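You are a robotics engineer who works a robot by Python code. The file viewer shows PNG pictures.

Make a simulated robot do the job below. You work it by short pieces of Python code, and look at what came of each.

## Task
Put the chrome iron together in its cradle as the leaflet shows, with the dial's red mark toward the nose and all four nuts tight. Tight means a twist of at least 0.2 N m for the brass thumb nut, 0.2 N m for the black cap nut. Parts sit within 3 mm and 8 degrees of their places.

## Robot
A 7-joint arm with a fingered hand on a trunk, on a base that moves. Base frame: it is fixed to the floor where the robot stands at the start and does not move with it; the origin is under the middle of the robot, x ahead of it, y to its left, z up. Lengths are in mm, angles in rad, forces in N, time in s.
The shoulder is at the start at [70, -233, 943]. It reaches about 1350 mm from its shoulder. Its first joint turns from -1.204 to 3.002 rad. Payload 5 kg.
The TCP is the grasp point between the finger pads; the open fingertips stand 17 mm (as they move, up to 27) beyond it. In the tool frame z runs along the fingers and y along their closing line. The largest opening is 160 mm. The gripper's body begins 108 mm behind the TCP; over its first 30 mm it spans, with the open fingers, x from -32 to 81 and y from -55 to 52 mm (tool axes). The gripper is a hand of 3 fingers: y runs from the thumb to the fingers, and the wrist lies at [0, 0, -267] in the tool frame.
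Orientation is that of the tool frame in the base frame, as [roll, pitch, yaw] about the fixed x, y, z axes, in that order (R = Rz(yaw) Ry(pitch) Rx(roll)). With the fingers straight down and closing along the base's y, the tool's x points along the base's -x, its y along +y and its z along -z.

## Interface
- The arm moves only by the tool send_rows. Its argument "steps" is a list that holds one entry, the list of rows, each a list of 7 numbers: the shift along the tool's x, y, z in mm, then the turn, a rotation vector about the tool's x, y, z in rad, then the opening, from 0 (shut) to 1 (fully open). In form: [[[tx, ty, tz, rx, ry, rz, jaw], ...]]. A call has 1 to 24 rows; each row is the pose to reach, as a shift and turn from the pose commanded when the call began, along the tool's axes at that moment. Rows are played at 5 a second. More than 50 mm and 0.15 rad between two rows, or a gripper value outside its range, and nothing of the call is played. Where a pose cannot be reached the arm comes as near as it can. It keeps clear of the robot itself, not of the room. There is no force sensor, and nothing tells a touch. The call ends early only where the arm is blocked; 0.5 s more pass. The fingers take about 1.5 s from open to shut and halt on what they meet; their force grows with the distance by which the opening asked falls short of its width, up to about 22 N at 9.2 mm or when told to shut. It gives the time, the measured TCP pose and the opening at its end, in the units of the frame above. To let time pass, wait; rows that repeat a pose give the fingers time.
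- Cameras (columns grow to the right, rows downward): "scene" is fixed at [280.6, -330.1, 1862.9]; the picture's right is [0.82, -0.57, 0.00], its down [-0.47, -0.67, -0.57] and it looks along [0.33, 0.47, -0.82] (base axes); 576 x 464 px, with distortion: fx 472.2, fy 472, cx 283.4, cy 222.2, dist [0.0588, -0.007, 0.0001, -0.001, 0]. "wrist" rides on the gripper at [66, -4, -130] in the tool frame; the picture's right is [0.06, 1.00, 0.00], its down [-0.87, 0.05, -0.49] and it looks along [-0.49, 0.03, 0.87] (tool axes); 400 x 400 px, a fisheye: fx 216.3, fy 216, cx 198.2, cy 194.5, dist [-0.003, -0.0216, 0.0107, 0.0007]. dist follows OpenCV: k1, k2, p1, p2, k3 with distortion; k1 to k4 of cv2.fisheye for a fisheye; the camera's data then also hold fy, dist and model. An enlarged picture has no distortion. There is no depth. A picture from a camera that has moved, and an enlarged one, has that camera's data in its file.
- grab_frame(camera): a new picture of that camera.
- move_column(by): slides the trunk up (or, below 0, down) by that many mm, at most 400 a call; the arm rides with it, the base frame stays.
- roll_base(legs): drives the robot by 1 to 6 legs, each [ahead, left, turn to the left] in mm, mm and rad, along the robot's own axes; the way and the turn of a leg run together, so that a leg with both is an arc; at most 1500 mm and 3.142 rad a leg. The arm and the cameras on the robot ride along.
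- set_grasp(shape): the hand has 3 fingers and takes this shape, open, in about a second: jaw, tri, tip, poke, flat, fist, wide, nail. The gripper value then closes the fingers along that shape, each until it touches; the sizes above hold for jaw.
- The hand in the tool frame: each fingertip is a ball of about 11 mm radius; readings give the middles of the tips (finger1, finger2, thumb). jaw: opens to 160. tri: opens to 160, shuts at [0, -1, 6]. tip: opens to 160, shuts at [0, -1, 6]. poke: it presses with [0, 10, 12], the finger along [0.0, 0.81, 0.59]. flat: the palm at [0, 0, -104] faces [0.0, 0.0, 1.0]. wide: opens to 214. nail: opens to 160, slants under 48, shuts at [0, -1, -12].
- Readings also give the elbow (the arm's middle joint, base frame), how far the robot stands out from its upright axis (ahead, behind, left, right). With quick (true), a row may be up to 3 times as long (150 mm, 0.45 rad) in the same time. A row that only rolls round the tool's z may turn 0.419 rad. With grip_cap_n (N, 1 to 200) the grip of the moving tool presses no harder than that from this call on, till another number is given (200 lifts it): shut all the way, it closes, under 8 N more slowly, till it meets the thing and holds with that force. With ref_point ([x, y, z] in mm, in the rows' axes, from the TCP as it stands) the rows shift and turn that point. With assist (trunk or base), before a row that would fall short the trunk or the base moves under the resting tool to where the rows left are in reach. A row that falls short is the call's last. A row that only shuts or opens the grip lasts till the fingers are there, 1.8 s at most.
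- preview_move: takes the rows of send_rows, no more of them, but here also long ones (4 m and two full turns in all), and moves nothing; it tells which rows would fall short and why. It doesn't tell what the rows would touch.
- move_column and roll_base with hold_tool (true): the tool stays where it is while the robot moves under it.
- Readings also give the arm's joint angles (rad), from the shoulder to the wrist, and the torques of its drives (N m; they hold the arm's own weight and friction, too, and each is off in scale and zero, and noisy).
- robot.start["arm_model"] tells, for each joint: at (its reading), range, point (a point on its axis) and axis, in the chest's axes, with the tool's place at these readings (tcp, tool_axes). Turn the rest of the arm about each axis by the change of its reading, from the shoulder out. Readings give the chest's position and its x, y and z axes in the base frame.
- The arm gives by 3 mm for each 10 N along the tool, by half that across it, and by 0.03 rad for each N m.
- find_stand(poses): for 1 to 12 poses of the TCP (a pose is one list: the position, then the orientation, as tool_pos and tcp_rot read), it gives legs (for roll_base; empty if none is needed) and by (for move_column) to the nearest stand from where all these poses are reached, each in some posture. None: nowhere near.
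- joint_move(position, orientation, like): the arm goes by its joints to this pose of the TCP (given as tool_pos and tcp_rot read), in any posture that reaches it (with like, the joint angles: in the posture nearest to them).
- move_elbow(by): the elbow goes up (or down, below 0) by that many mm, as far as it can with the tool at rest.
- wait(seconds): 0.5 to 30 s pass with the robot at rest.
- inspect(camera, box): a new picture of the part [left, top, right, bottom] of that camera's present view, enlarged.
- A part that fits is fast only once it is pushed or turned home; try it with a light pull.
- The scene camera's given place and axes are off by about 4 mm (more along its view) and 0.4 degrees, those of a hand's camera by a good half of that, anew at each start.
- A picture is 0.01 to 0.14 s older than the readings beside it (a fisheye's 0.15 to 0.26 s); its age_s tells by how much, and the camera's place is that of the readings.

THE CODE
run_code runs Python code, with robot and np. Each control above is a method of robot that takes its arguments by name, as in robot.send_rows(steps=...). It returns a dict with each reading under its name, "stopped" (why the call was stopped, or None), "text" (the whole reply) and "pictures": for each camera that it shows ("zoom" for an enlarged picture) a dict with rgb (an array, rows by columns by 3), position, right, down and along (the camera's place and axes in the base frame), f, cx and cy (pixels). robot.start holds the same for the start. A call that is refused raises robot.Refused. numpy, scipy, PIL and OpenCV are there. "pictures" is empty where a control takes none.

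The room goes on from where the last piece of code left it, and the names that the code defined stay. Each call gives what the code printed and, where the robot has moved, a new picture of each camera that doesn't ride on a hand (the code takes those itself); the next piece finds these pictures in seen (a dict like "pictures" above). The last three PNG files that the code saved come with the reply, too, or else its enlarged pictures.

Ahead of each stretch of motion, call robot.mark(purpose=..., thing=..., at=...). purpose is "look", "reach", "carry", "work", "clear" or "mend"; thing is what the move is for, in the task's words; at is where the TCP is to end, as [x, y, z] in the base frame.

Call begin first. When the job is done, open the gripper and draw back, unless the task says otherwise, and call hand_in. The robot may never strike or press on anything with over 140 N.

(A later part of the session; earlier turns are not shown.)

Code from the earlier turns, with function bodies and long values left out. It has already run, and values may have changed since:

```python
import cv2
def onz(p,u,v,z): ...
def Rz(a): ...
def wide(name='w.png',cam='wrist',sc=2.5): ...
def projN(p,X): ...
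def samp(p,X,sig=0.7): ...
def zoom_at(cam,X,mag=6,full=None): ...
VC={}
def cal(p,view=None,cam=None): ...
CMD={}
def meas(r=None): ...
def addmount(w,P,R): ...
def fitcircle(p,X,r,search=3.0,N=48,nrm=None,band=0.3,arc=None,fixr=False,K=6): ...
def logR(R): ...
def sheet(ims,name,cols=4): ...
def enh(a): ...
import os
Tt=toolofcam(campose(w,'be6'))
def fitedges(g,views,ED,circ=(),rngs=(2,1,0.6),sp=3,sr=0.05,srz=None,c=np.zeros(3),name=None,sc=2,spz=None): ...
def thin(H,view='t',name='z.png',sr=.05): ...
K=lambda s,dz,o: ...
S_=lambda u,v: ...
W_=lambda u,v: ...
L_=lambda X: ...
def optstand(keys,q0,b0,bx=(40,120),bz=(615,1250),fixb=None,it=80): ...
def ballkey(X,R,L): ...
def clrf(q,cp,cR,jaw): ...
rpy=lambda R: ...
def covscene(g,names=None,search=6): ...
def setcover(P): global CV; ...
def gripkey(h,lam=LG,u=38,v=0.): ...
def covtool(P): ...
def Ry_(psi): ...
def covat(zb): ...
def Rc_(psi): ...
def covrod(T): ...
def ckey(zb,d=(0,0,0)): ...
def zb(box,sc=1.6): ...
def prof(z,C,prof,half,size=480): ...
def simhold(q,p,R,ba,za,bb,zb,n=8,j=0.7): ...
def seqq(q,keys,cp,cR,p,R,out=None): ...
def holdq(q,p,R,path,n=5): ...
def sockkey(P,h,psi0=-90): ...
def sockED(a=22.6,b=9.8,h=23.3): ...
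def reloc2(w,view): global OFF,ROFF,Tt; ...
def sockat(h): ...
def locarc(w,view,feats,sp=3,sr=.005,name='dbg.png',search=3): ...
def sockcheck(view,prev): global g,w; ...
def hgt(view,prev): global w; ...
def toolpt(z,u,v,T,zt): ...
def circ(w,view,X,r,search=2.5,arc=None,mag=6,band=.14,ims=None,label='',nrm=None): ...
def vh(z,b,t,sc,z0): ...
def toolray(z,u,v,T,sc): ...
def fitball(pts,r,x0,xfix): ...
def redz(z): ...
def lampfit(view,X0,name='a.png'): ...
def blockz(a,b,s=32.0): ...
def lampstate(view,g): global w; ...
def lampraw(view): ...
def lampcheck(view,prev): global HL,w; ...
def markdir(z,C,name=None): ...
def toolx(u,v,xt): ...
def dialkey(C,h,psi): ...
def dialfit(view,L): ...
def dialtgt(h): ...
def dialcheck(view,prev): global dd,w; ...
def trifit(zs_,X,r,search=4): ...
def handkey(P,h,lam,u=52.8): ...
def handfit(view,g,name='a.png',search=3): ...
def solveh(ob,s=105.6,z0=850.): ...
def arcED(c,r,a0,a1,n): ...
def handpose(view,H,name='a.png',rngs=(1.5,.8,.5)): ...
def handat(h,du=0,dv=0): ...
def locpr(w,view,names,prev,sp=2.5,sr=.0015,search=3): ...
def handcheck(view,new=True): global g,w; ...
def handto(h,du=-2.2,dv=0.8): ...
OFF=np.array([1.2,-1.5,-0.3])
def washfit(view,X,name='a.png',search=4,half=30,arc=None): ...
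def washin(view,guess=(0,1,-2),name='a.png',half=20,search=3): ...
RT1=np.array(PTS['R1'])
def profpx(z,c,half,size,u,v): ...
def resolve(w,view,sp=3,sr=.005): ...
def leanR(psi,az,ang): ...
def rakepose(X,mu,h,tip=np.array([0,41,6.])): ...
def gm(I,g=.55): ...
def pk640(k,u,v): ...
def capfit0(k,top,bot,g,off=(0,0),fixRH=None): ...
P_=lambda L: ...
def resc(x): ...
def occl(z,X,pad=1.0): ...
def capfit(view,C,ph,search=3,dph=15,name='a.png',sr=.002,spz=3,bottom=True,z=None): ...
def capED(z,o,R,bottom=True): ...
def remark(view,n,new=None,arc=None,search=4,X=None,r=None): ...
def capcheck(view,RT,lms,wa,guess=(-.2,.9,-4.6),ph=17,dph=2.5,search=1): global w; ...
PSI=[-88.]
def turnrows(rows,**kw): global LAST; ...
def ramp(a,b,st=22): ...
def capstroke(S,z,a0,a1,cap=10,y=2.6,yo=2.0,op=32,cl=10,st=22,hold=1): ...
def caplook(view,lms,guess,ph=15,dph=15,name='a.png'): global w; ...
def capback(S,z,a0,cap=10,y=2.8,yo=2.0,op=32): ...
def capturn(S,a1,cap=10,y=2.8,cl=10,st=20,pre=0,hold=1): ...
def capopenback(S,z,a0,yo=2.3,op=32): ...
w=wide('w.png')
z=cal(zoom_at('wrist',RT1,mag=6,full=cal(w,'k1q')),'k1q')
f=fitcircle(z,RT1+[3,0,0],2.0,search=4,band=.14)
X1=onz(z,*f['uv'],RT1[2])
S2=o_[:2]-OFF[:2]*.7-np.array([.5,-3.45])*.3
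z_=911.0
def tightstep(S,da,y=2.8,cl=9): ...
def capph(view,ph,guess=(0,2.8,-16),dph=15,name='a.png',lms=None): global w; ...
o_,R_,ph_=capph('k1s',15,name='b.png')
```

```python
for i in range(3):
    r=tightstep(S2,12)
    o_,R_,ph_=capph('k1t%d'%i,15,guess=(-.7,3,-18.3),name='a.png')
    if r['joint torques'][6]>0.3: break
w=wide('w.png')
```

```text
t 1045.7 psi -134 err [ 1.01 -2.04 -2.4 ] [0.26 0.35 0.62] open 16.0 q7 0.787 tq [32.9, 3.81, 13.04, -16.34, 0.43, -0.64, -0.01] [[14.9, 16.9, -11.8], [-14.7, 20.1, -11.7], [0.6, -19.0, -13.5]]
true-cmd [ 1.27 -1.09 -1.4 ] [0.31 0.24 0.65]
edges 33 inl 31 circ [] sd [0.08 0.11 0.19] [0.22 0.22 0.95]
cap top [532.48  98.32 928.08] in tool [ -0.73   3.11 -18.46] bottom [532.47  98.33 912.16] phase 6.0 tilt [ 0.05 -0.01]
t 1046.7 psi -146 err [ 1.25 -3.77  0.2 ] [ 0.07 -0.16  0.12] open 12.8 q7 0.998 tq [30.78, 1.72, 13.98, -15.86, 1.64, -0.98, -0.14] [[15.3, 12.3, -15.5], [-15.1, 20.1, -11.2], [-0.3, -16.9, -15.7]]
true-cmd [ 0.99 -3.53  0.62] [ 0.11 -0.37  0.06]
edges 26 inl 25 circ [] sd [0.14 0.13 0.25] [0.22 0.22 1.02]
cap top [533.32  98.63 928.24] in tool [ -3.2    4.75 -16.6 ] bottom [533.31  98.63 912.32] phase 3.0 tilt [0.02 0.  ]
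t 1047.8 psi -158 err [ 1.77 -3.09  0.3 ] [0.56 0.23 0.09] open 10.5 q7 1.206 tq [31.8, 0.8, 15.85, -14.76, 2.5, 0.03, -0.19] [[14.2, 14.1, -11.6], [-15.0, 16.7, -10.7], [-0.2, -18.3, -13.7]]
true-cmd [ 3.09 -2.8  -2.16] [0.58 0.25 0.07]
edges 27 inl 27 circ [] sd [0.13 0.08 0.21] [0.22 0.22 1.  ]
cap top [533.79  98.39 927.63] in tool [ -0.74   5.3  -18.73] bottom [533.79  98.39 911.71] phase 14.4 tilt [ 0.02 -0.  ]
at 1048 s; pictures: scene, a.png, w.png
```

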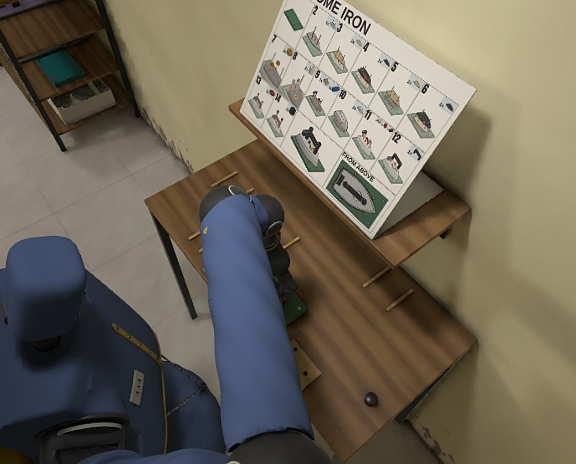

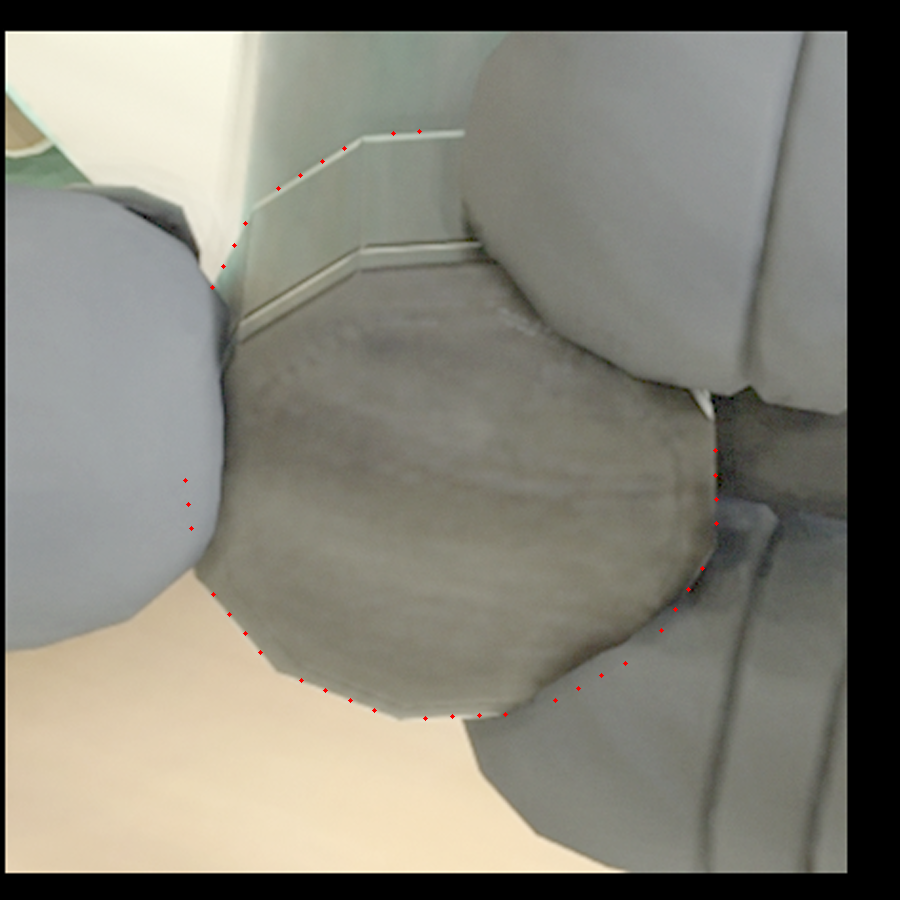

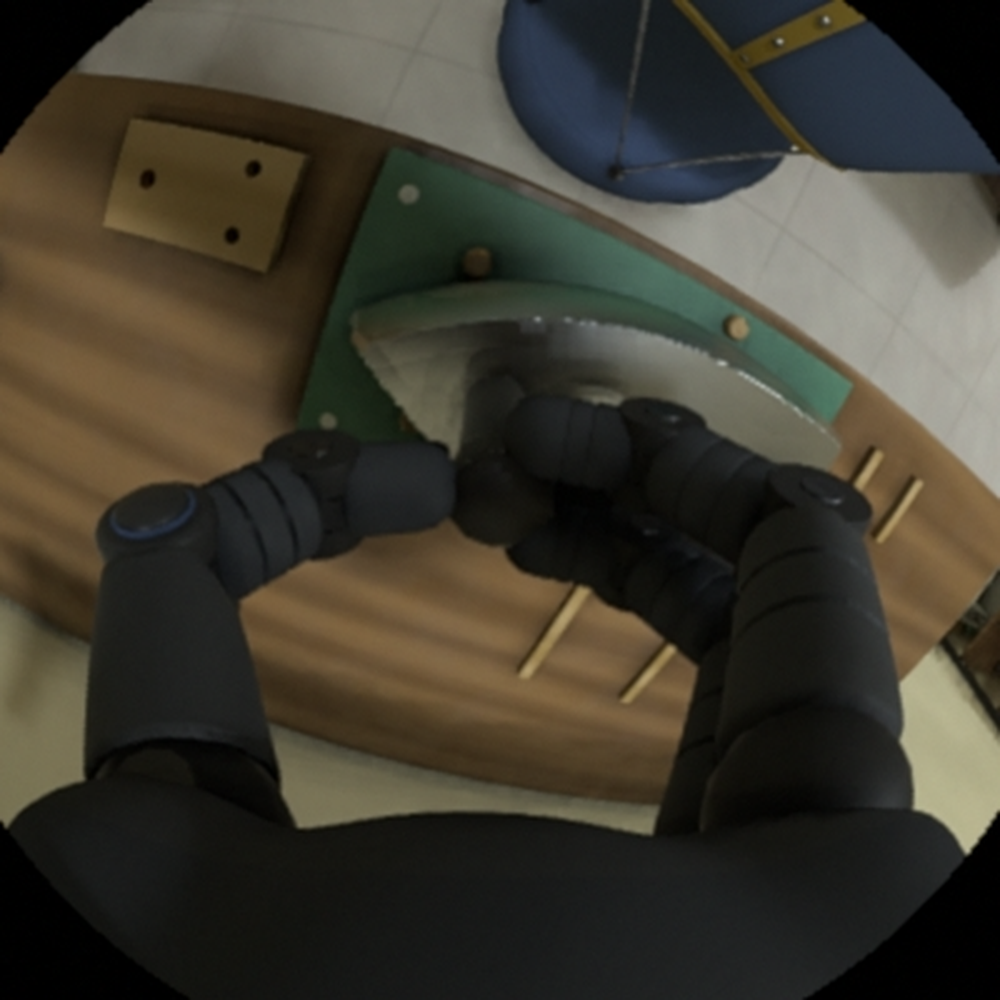

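```python
robot.mark(purpose='mend',thing='black cap nut',at=[532.1,95.5,928])
zc_=CMD['p'][2];A=list(ramp(PSI[0],-88,18))
rows=[(S2,zc_,PSI[0],2.6,26),(S2,zc_,PSI[0],2.3,33)]+[(S2,zc_+(929-zc_)*(i+1)/len(A),a,2.3,34) for i,a in enumerate(A)]+[(S2,929,-88,2.3,34)]*2
turnrows(rows,grip_cap_n=200)
w=wide('w.png');addmount(w,*meas());VC['k1u']=np.zeros(6)
locarc(w,'k1u',dict(sF2=None,sN2=None),search=4)
o_,R_,ph_=capfit('k1u',[532,95.5,927.5],14.4,search=3,dph=15,name='a.png',sr=.004,spz=1.5)
z=cal(zoom_at('wrist',RT1,mag=6,full=cal(w,'k1u')),'k1u');f=fitcircle(z,RT1,2.0,search=4,band=.14);X1=onz(z,*f['uv'],RT1[2]);print('R1',X1,X1-RT1,f['r'],f['res'])
```

```text
t 1051.4 psi -88 err [ 1.52 -1.57  0.  ] [0.28 0.27 0.22] open 32.6 q7 -0.009 tq [29.89, 5.03, 10.64, -14.05, -0.07, -0.02, -0.14] [[14.7, 28.1, -11.7], [-14.9, 27.0, -10.5], [-0.3, -28.7, -13.2]]
loc ['sF2', 'sN2'] res [0.1 0.1] corr [-1.78 -0.15  0.26] [-0.01  0.11 -0.46] sd [1.27 1.02 0.66]
true-cmd [ 0.5  -2.16 -0.79] [ 0.17  0.39 -0.38]
edges 48 inl 44 circ [] sd [0.04 0.12 0.2 ] [0.23 0.18 0.78]
cap top [531.62  95.9  927.53] in tool [0.75 2.07 0.68] bottom [531.6   95.91 911.61] phase 16.7 tilt [ 0.06 -0.05]
R1 [527.45 201.58 921.35] [-0.15  0.66  0.  ] 1.980733952784208 0.3043134449298058
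at 1051 s; pictures: scene, w.png, dbg.png, a.png
```

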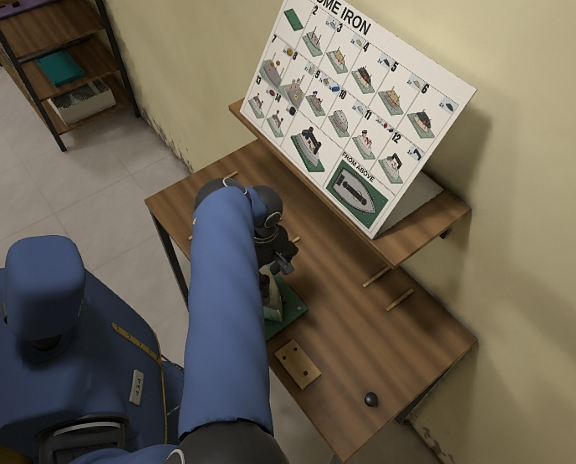

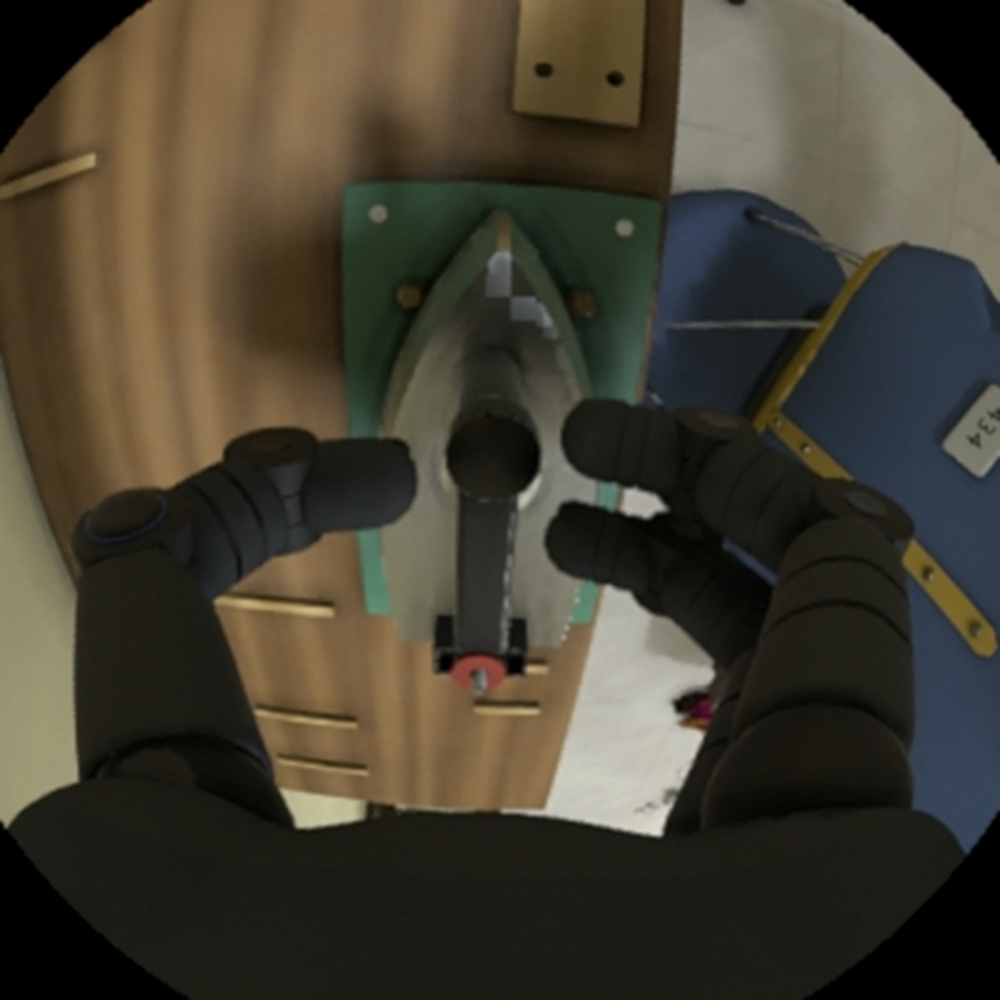

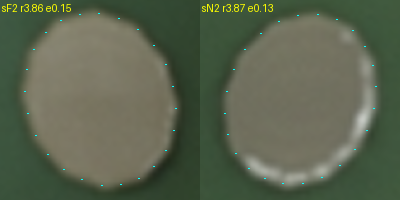

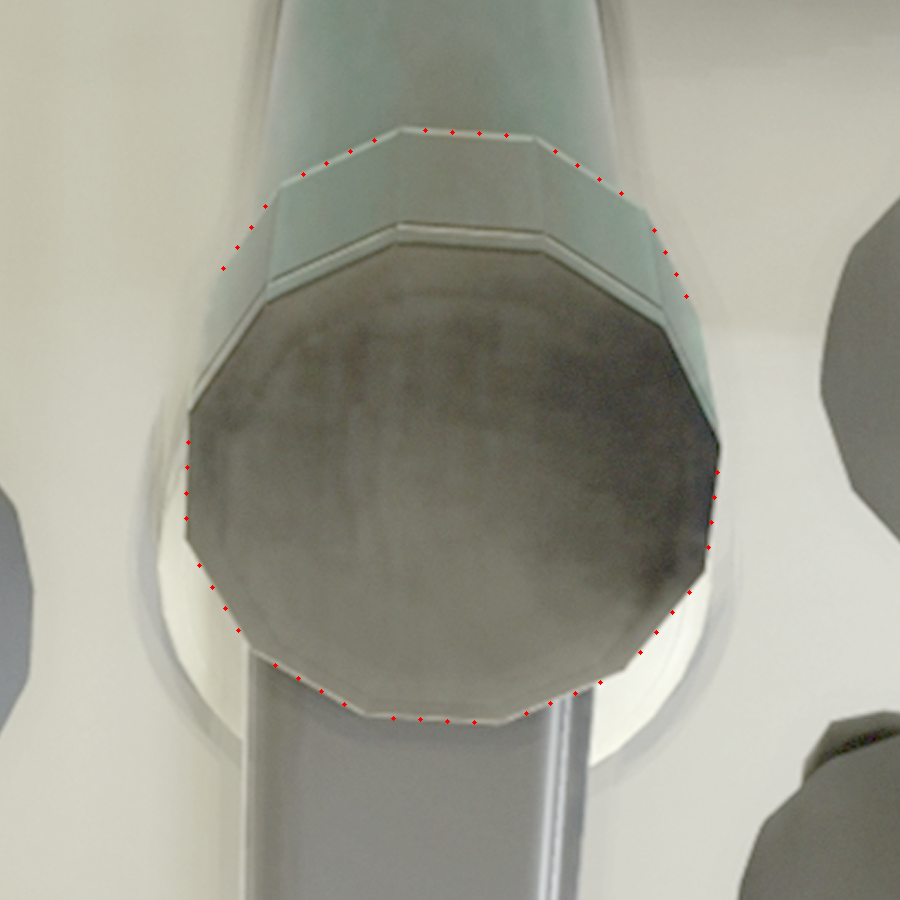

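```python
r=robot.set_grasp(shape='jaw');LAST=r;CMD['jaw']=1.0;print(r['opening'],r['fingertips'])
robot.mark(purpose='work',thing='black cap nut',at=[532.1,95.5,927])
S2=o_[:2]-np.array([.8,-2.9]);z_=927.9;print(S2)
turnrows([(S2,929,-88,2.5,130),(S2,929,-88,3,100),(S2,928.5,-88,3,70),(S2,z_,-88,3.3,45),(S2,z_,-88,3.5,30),(S2,z_,-88,3.5,30),(S2,z_,-88,3.5,30)],grip_cap_n=200)
o2,R_,ph_=capph('k1v',16.7,guess=(0,3.5,-.5),dph=2.5)
```

```text
157.2 [[15.1, 86.3, 6.8], [-15.1, 85.6, 7.9], [0.3, -88.7, 6.1]]
[530.82  98.8 ]
t 1057.4 psi -88 err [ 1.48 -1.72 -1.3 ] [0.33 0.33 0.17] open 29.8 q7 -0.007 tq [29.41, 4.75, 10.7, -14.89, 0.06, -0.07, -0.17] [[14.6, 25.7, 6.0], [-15.0, 26.0, 7.3], [-0.2, -27.6, 5.5]]
true-cmd [ 0.82 -0.83 -1.48] [0.26 0.23 0.11]
edges 48 inl 42 circ [] sd [0.04 0.12 0.2 ] [0.23 0.18 0.78]
cap top [532.12  97.73 927.19] in tool [ 0.25  3.03 -0.75] bottom [532.1   97.74 911.27] phase 16.9 tilt [ 0.05 -0.05]
at 1057 s; pictures: scene, a.png
```

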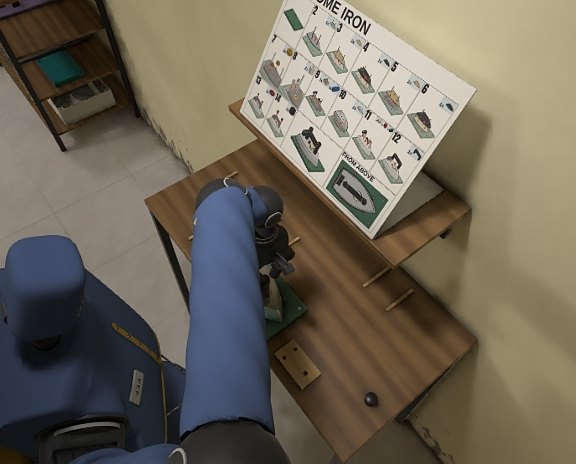

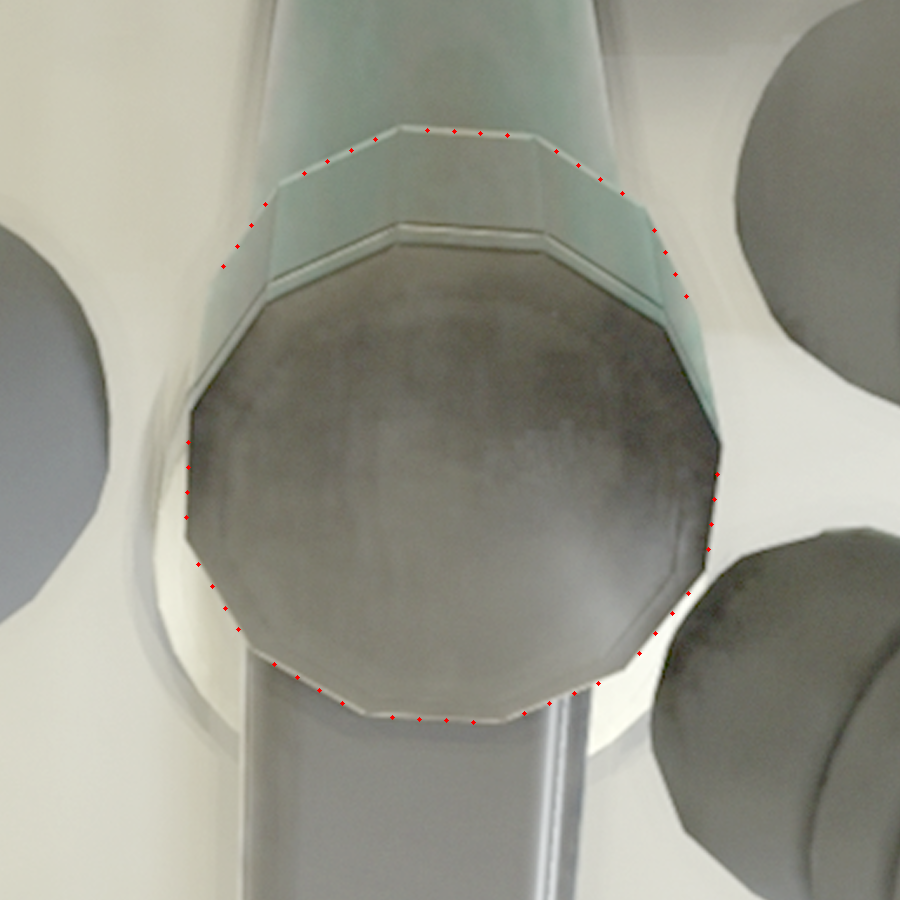

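```python
turnrows([(S2,z_,-88,3.8,22),(S2,z_,-88,4,15),(S2,z_,-88,4,9),(S2,z_,-88,4,9)],grip_cap_n=200)
o2,R_,ph_=capph('k1w',16.9,guess=(0,3.5,-.75),dph=5,name=None)
def tightstep(S,da,y=4,cl=9):
    z,a0=CMD['p'][2],PSI[0];n=max(1,int(np.ceil(da/8)))
    return turnrows([(S,z,a,y,cl) for a in list(np.linspace(a0,a0-da,n+1)[1:])+[a0-da]*2])
for i in range(3):
    r=tightstep(S2,12)
    o2,R_,ph_=capph('k1x%d'%i,15,guess=(0,3.5,-.75),name='a.png')
    if r['joint torques'][6]>0.28: break
```

```text
t 1059.0 psi -88 err [ 1.28 -1.74 -1.7 ] [0.33 0.33 0.17] open 20.2 q7 -0.007 tq [31.0, 4.9, 11.1, -13.95, -0.03, 0.43, -0.13] [[14.3, 19.0, 4.8], [-14.9, 18.3, 4.7], [0.4, -18.3, 4.0]]
true-cmd [ 0.69 -0.77 -1.88] [0.25 0.24 0.13]
edges 32 inl 29 circ [] sd [0.05 0.14 0.23] [0.23 0.22 1.03]
cap top [532.15  97.39 927.82] in tool [ 0.65  3.39 -1.79] bottom [532.13  97.39 911.9 ] phase 17.7 tilt [0.07 0.01]
t 1060.6 psi -100 err [ 2.14 -1.01 -0.6 ] [0.28 0.28 0.31] open 18.7 q7 0.19 tq [32.71, 5.83, 12.41, -16.81, 0.13, -0.58, -0.05] [[14.9, 17.2, 5.1], [-14.9, 18.3, 4.7], [0.0, -17.2, 3.2]]
true-cmd [ 1.38  0.39 -0.69] [0.29 0.2  0.29]
edges 32 inl 31 circ [] sd [0.04 0.16 0.27] [0.23 0.22 1.03]
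cap top [532.2   99.13 928.62] in tool [ 0.03  3.99 -1.39] bottom [532.19  99.13 912.7 ] phase 17.3 tilt [ 0.05 -0.01]
t 1061.8 psi -112 err [ 1.77 -2.5  -1.5 ] [ 0.22 -0.06  0.39] open 14.4 q7 0.394 tq [32.68, 4.79, 13.42, -16.63, 0.28, -0.07, -0.08] [[15.6, 15.9, 5.4], [-14.6, 16.3, 5.1], [0.1, -16.3, 4.1]]
true-cmd [ 0.75 -1.21 -1.2 ] [ 0.18 -0.01  0.45]
edges 25 inl 19 circ [] sd [0.07 0.15 0.28] [0.23 0.22 1.12]
cap top [531.13  97.81 927.41] in tool [-0.07  4.49 -0.71] bottom [531.11  97.82 911.49] phase 15.7 tilt [ 0.05 -0.04]
t 1062.7 psi -124 err [ 1.66 -1.76 -0.5 ] [0.37 0.14 0.76] open 14.4 q7 0.595 tq [32.1, 2.94, 14.29, -17.25, 1.38, -0.19, -0.01] [[15.0, 14.0, 4.4], [-14.6, 16.3, 5.1], [0.1, -17.7, 3.4]]
true-cmd [ 2.2  -0.57 -0.94] [0.27 0.02 0.77]
edges 25 inl 24 circ [] sd [0.1  0.15 0.28] [0.23 0.22 1.08]
cap top [532.82  98.11 928.42] in tool [ 0.15  4.1  -1.44] bottom [532.82  98.11 912.5 ] phase 13.7 tilt [0.01 0.  ]
at 1063 s; pictures: scene, a.png
```

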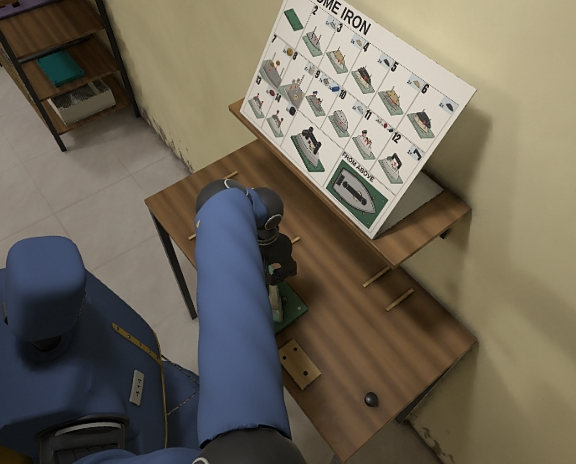

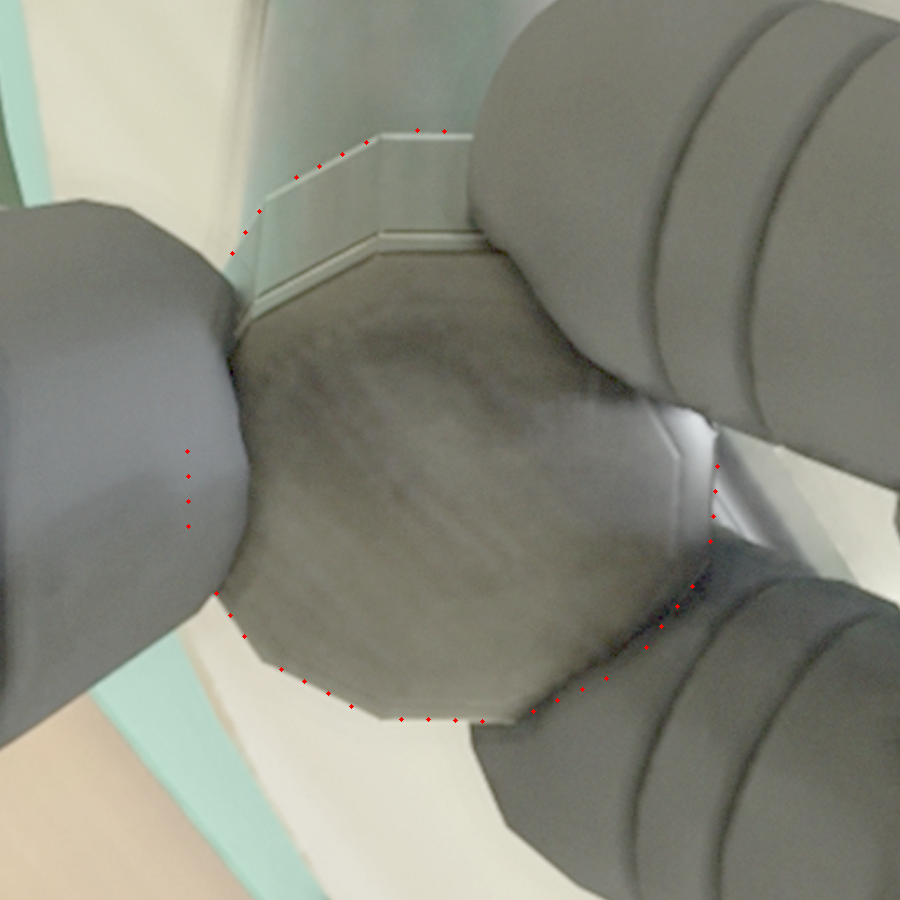

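```python
a0=PSI[0]
turnrows([(S2,z_,a0,4.2,0),(S2,z_,a0-25,4.2,0)],grip_cap_n=200)
r=robot.wait(seconds=0.5);LAST=r;print(r['joint torques'],r['opening'],r['fingertips'],np.degrees(logR(meas(r)[1]@CMD['R'].T)))
o2,R_,ph_=capph('k1y',15,guess=(0,4.2,-1),name='a.png')
```

```text
t 1063.7 psi -149 err [ 1.52 -2.6  -1.1 ] [0.49 0.03 0.66] open 14.3 q7 1.021 tq [33.23, 4.89, 14.21, -17.79, 0.45, -0.47, 0.19] [[15.0, 14.0, 4.4], [-14.6, 16.3, 5.1], [0.2, -16.4, 3.0]]
[33.31, 4.44, 13.24, -18.28, 0.54, -0.44, 0.06] 14.3 [[15.0, 14.0, 4.4], [-14.6, 16.3, 5.1], [0.2, -16.4, 3.0]] [0.49 0.03 0.78]
true-cmd [ 1.25 -1.74 -0.35] [0.42 0.03 0.82]
edges 21 inl 19 circ [] sd [0.16 0.11 0.32] [0.23 0.23 1.1 ]
cap top [532.08  97.05 928.18] in tool [-0.06  4.19 -0.61] bottom [532.08  97.05 912.26] phase 4.8 tilt [0. 0.]
at 1064 s; pictures: scene, a.png
```

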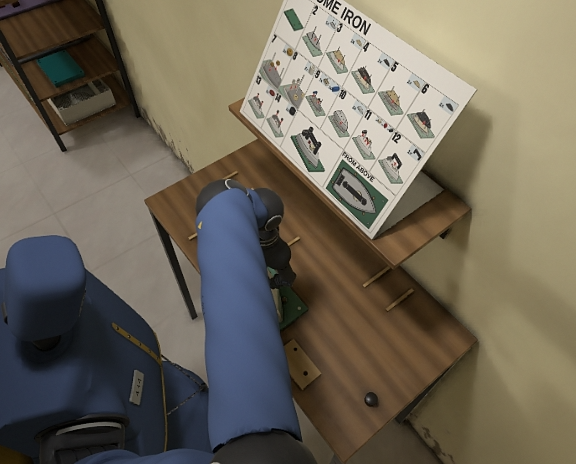

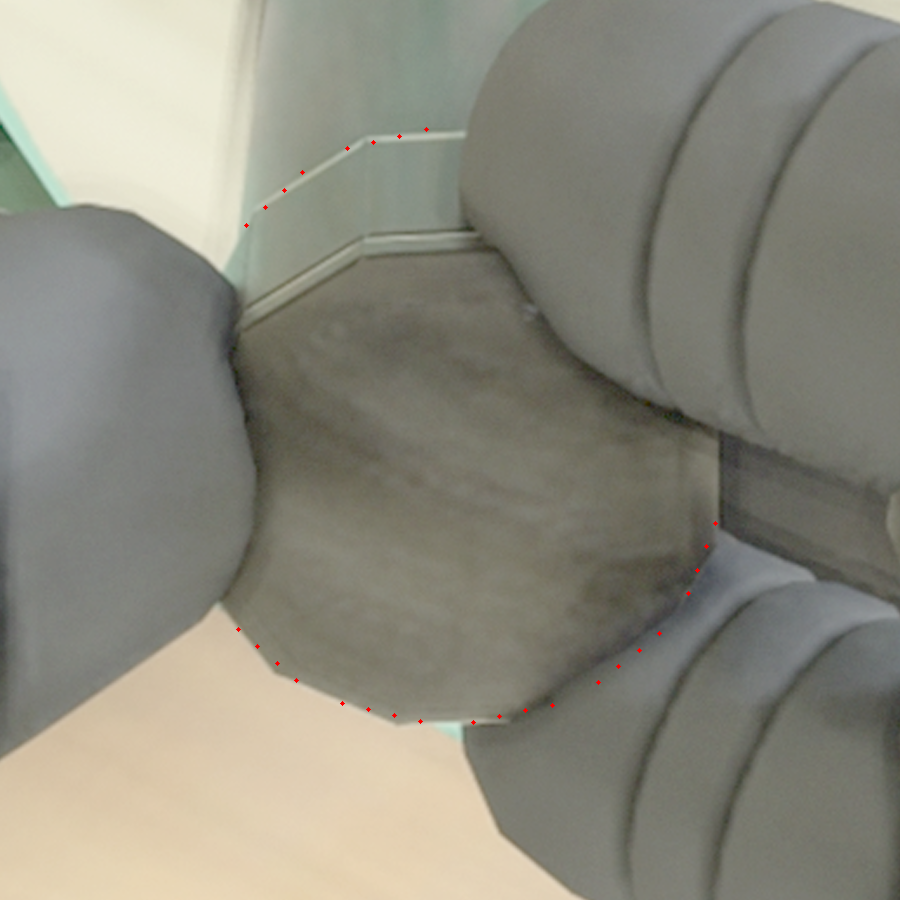

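```python
def occl(z,X,pad=1.0):
    o=z['position'];d=X-o;L=np.linalg.norm(d);d=d/L;jaw=LAST['shape']=='jaw'
    for t,r,sg in zip(LAST['fingertips'],(10.2,10.2,11.9),(1,1,-1)):
        for k in (0,.25,.5,.75,1.):
            c=Tt[0]+Tt[1]@(np.array(t)+k*(np.array([0,16*sg,-22]) if jaw else np.array([0,25*sg,-10])));s=(c-o)@d
            if (s<L+3 and np.linalg.norm(o+s*d-c)<r+pad) or np.linalg.norm(X-c)<r+pad: return True
    return False
def capphase(view,guess,name='a.png'):
    """angle of the nut from its near edges only"""
    global w
    w=wide('w.png');os.remove('w.png');VC[view]=np.zeros(6);reloc2(w,view);C=Tt[0]+Tt[1]@np.array(guess,float)
    z=cal(zoom_at('wrist',C-[0,0,4],mag=6,full=cal(w,view)),view);zz={k:v for k,v in z.items() if not k.startswith('_')};zz['rgb']=gm(z['rgb'],.6)
    psi=np.degrees(np.arctan2(Tt[1][1,0],Tt[1][0,0]));g=np.arange(-1.6,1.61,.2);G=np.stack(np.meshgrid(g,g,[0]),-1).reshape(-1,3)
    an=np.radians(psi+np.arange(0,360,3.));Dv=np.stack([np.cos(an),np.sin(an),0*an],1);near=Dv@(z['position']-C)-13
    sets=[(Dv[near<-5],0,13.32),(Dv[near>20],-15.62,13.37),(Dv[near>20],-2.5,13.37),(Dv[near>20],0,13.32)];V=[]
    for d_,h,r in sets:
        ok=[not occl(z,C+v*13.1+[0,0,h],1.8) for v in d_];V.append((d_[ok],h,r))
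    out=[]
    for ph in np.arange(0,30,1.):
        X=[];N=[]
        for d_,h,r in V:
            a=np.arctan2(d_[:,1],d_[:,0]);rr=r*np.cos(np.radians(15))/np.cos((a-np.radians(ph))%np.radians(30)-np.radians(15));X.append(d_*rr[:,None]+[0,0,h]);N.append(d_)
        X=C+G[:,None]+np.vstack(X)[None];N=np.vstack(N)
        s=np.log(3+np.linalg.norm(samp(zz,X+.12*N)-samp(zz,X-.12*N),axis=-1)).mean(1);out.append((s.max(),ph,s.argmax()))
    s,ph,i=max(out);o=C+G[i];R=Rz(np.radians(ph))
    print('psi %.1f phase %.1f in hand %.1f'%(psi,ph,(ph-psi)%30),'score %.2f min %.2f'%(s,min(out)[0]),'tool',Tt[1].T@(o-Tt[0]))
    uv=projN(z,o-[0,0,5]);h=22*z['f']/np.linalg.norm(o-z['position']);k=600/(2*h);M=np.array([[k,0,300-k*uv[0]],[0,k,300-k*uv[1]]]);I=cv2.warpAffine(gm(enh(z['rgb']),.7),M,(600,600),flags=cv2.INTER_CUBIC).copy()
    for a in np.radians(ph+30*np.arange(12)):
        v=M@np.r_[projN(z,o+13.32*np.array([np.cos(a),np.sin(a),0])),1];cv2.circle(I,(int(round(v[0])),int(round(v[1]))),2,(255,0,0),-1)
    return ph,I
ims=[capphase('t',(0,4.2,-1))[1]]
a0=PSI[0]
turnrows([(S2,z_,a0-25,4.2,0)],grip_cap_n=200)
r=robot.wait(seconds=0.5);LAST=r;print(r['joint torques'],r['opening'],r['fingertips'],np.degrees(logR(meas(r)[1]@CMD['R'].T)))
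ims.append(capphase('t',(0,4.2,-1))[1]);sheet(ims,'a.png',3)
```

```text
true-cmd [ 1.25 -1.74 -0.35] [0.42 0.03 0.82]
psi -148.2 phase 23.0 in hand 21.2 score 3.50 min 3.05 tool [ 0.11  4.03 -1.  ]
t 1064.8 psi -174 err [ 0.74 -2.22 -0.6 ] [0.43 0.05 0.51] open 14.0 q7 1.456 tq [34.27, 3.55, 14.89, -17.58, 1.19, -0.47, 0.07] [[14.7, 13.3, 5.3], [-15.9, 17.1, 4.8], [-0.1, -15.9, 4.3]]
[33.83, 3.48, 15.53, -17.93, 1.23, -0.58, 0.06] 14.0 [[14.7, 13.3, 5.3], [-15.9, 17.1, 4.8], [-0.1, -15.9, 4.3]] [0.43 0.05 0.51]
true-cmd [ 1.33 -0.69 -0.31] [0.25 0.05 0.54]
psi -173.5 phase 6.0 in hand 29.5 score 3.46 min 3.01 tool [-0.42  4.35 -1.  ]
at 1065 s; pictures: scene, a.png
```

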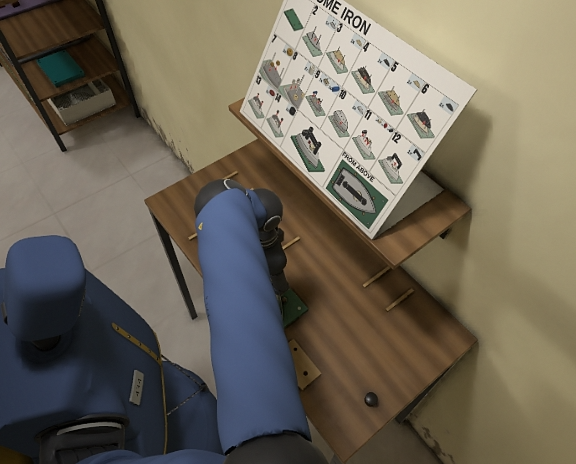

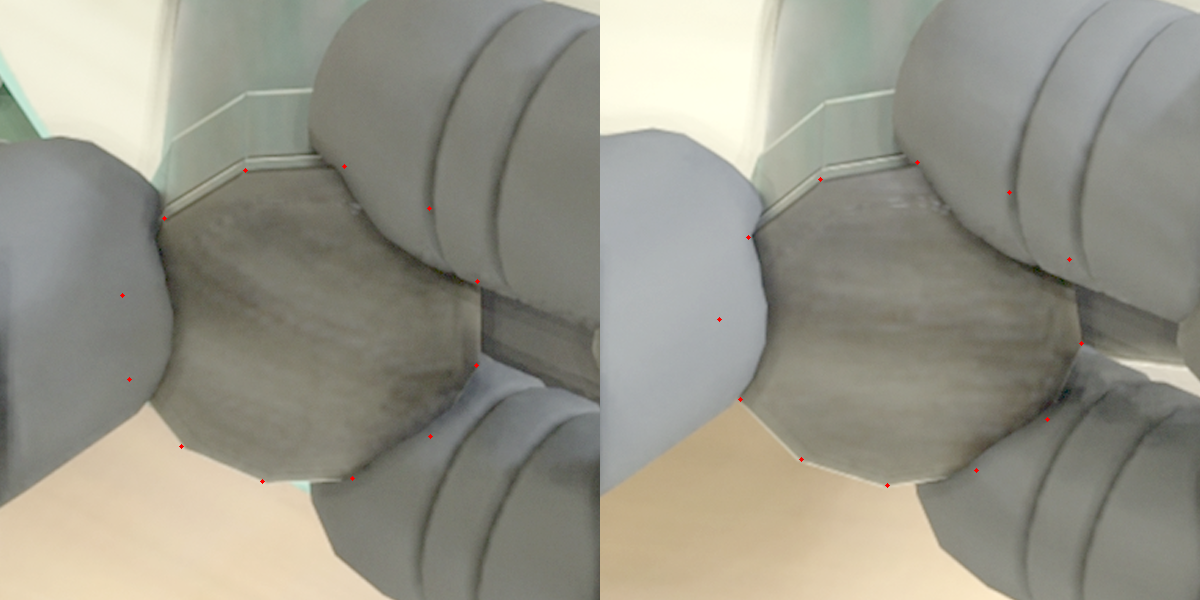

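```python
def twist25(S,z,y=4.2,guess=(0,4.2,-1),da=25):
    turnrows([(S,z,PSI[0]-da,y,0)],grip_cap_n=200);global LAST
    t0=LAST['joint torques'][6];LAST=robot.wait(seconds=0.5);print('   at rest',LAST['joint torques'][6],np.degrees(logR(meas()[1]@CMD['R'].T)))
    ph,I=capphase('t',guess);ims.append(I);return ph,t0
ims=[];ph0=6.0
for i in range(3):
    ph,t0=twist25(S2,z_);adv=(ph0-ph+2)%30-2;ph0=ph;print('   advanced',adv)
    if adv<7 or t0>0.35: break
sheet(ims,'a.png',3)
```

```text
t 1066.0 psi -199 err [ 0.25 -3.03  1.3 ] [-0.19  0.43  0.06] open 12.5 q7 1.887 tq [31.62, 0.85, 14.74, -16.71, 3.06, -1.66, -0.27] [[15.5, 3.7, 1.2], [-15.7, 17.3, 6.4], [-0.3, -14.4, 1.8]]
   at rest -0.24 [-0.05  0.32  0.  ]
true-cmd [ 1.66 -2.09  1.95] [-0.01  0.32  0.03]
psi 161.0 phase 10.0 in hand 29.0 score 3.28 min 2.80 tool [ 0.01  5.46 -1.  ]
   advanced 26.0
t 1067.4 psi -224 err [ 1.2  -2.48  2.1 ] [-0.07  0.14  0.42] open 8.3 q7 2.316 tq [30.95, 0.31, 14.84, -16.6, 3.09, -1.15, 0.02] [[14.3, -4.6, -1.7], [-14.8, 16.7, 7.9], [-0.3, -13.4, 2.4]]
   at rest 0.03 [0.01 0.23 0.42]
true-cmd [-0.24 -2.85  1.83] [-0.05  0.12  0.49]
psi 136.5 phase 12.0 in hand 25.5 score 2.83 min 2.52 tool [ 1.39  5.08 -1.  ]
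   advanced -2.0
at 1068 s; pictures: scene, a.png
```

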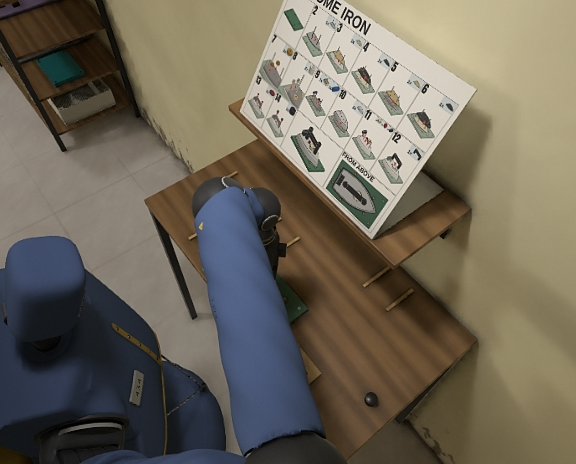

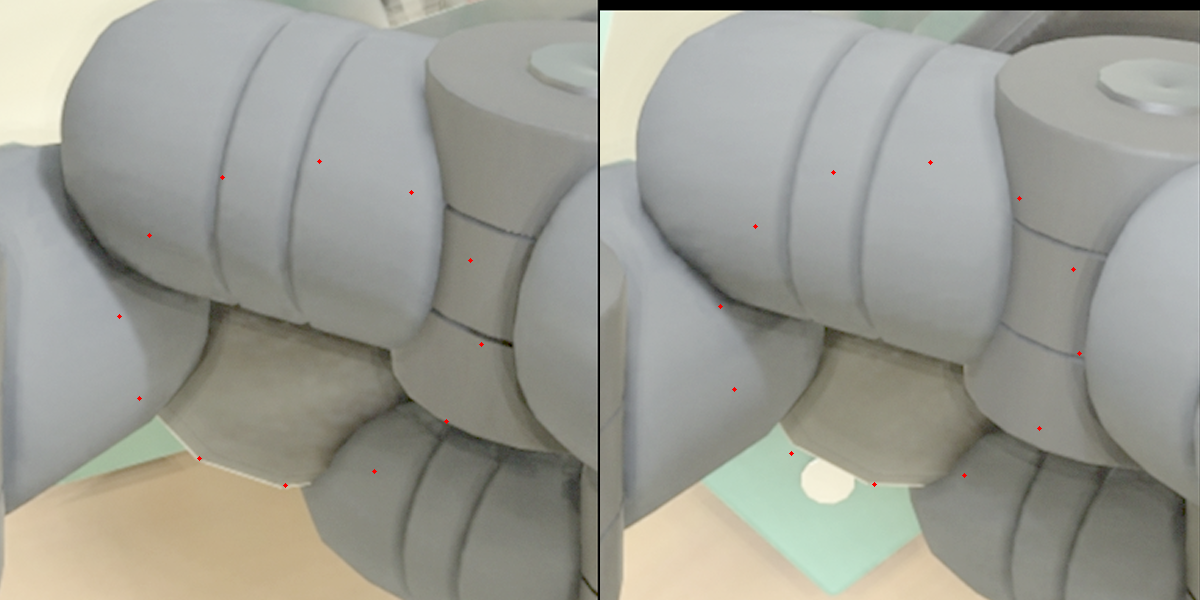

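```python
robot.mark(purpose='mend',thing='black cap nut',at=[532.1,95.5,927])
a0=PSI[0];A=list(ramp(a0,-88,22))
rows=[(S2,z_+.5,a0,4,16),(S2,z_+.5,a0,3.6,30),(S2,z_+.5,a0,3.3,34)]+[(S2,z_+.5,a,3.3,34) for a in A]+[(S2,z_,-88,3.3,34)]*2
turnrows(rows,grip_cap_n=200)
w=wide('w.png');addmount(w,*meas());VC['k1z']=np.zeros(6)
locarc(w,'k1z',dict(sF2=None,sN2=None),search=4)
o_,R_,ph_=capfit('k1z',[532,95.5,927.5],15,search=3,dph=15,name='a.png',sr=.004,spz=1.5)
z=cal(zoom_at('wrist',RT1,mag=6,full=cal(w,'k1z')),'k1z');f=fitcircle(z,RT1,2.0,search=4,band=.14);X1=onz(z,*f['uv'],RT1[2]);print('R1',X1,X1-RT1,f['r'],f['res'])
import linecache
hits=[k for k in linecache.cache if k.startswith('code') and any('part(' in l or 'rundown(' in l for l in linecache.cache[k][2])];print(hits)
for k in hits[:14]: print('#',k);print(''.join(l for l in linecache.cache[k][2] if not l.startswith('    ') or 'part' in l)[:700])
```

```text
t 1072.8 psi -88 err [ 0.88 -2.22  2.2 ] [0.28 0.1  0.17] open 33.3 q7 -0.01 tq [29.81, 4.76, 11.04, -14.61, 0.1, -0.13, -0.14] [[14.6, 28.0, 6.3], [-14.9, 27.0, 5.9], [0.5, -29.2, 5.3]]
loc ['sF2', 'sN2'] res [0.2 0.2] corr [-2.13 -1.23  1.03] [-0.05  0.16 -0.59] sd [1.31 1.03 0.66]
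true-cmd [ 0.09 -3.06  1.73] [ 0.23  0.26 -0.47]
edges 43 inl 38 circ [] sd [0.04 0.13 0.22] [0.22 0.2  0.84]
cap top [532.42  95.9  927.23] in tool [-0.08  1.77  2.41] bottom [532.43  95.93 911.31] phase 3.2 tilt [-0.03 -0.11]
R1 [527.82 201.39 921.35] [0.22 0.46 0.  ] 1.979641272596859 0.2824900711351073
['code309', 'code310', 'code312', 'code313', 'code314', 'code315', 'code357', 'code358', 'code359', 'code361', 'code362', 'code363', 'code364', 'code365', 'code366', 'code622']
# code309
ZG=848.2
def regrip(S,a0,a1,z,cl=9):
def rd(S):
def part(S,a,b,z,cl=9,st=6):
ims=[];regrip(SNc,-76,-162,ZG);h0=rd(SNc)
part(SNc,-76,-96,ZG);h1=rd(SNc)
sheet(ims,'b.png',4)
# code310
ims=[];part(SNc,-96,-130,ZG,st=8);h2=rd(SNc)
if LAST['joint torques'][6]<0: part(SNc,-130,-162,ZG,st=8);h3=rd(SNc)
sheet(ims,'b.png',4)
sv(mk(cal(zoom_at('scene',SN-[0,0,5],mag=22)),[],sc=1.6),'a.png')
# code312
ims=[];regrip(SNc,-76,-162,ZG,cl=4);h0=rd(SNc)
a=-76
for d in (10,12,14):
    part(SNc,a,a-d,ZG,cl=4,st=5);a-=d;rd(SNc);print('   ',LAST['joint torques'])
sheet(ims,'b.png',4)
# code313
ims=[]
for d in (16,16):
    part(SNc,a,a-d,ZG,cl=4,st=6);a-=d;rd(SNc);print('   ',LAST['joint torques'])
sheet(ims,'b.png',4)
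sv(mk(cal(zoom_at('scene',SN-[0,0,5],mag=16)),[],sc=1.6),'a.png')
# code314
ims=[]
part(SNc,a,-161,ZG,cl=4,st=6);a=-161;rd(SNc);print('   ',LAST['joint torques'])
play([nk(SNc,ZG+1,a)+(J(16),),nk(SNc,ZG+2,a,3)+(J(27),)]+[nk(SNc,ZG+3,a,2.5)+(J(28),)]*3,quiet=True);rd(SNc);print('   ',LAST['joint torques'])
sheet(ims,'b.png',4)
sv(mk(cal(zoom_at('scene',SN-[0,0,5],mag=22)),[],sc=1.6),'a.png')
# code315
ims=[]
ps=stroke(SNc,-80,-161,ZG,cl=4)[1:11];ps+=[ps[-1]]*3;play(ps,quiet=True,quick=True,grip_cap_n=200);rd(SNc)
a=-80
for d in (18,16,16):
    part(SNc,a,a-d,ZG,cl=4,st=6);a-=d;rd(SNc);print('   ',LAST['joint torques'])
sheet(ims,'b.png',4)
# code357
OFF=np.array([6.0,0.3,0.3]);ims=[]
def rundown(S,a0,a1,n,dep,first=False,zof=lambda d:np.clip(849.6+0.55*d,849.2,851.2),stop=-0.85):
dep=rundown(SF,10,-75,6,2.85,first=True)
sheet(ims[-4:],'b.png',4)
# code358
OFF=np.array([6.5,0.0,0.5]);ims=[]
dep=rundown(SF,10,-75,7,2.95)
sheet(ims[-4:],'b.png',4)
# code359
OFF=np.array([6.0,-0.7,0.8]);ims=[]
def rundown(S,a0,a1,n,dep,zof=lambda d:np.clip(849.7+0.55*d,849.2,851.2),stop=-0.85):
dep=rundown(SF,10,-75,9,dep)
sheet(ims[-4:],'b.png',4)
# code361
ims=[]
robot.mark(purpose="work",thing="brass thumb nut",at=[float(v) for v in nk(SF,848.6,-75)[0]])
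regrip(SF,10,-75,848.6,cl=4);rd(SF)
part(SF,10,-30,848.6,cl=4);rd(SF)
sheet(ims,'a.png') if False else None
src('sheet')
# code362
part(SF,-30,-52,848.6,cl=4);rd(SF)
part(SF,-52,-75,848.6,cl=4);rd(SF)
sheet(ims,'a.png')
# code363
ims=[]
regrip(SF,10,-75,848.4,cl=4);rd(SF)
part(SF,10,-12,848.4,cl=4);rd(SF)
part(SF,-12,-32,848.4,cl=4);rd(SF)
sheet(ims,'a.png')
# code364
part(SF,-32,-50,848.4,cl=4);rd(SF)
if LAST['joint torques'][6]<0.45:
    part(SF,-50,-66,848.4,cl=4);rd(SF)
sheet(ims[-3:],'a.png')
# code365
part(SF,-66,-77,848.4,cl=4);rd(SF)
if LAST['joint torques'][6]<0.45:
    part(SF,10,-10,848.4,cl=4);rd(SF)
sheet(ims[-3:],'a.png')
at 1073 s; pictures: scene, w.png, dbg.png, a.png
```

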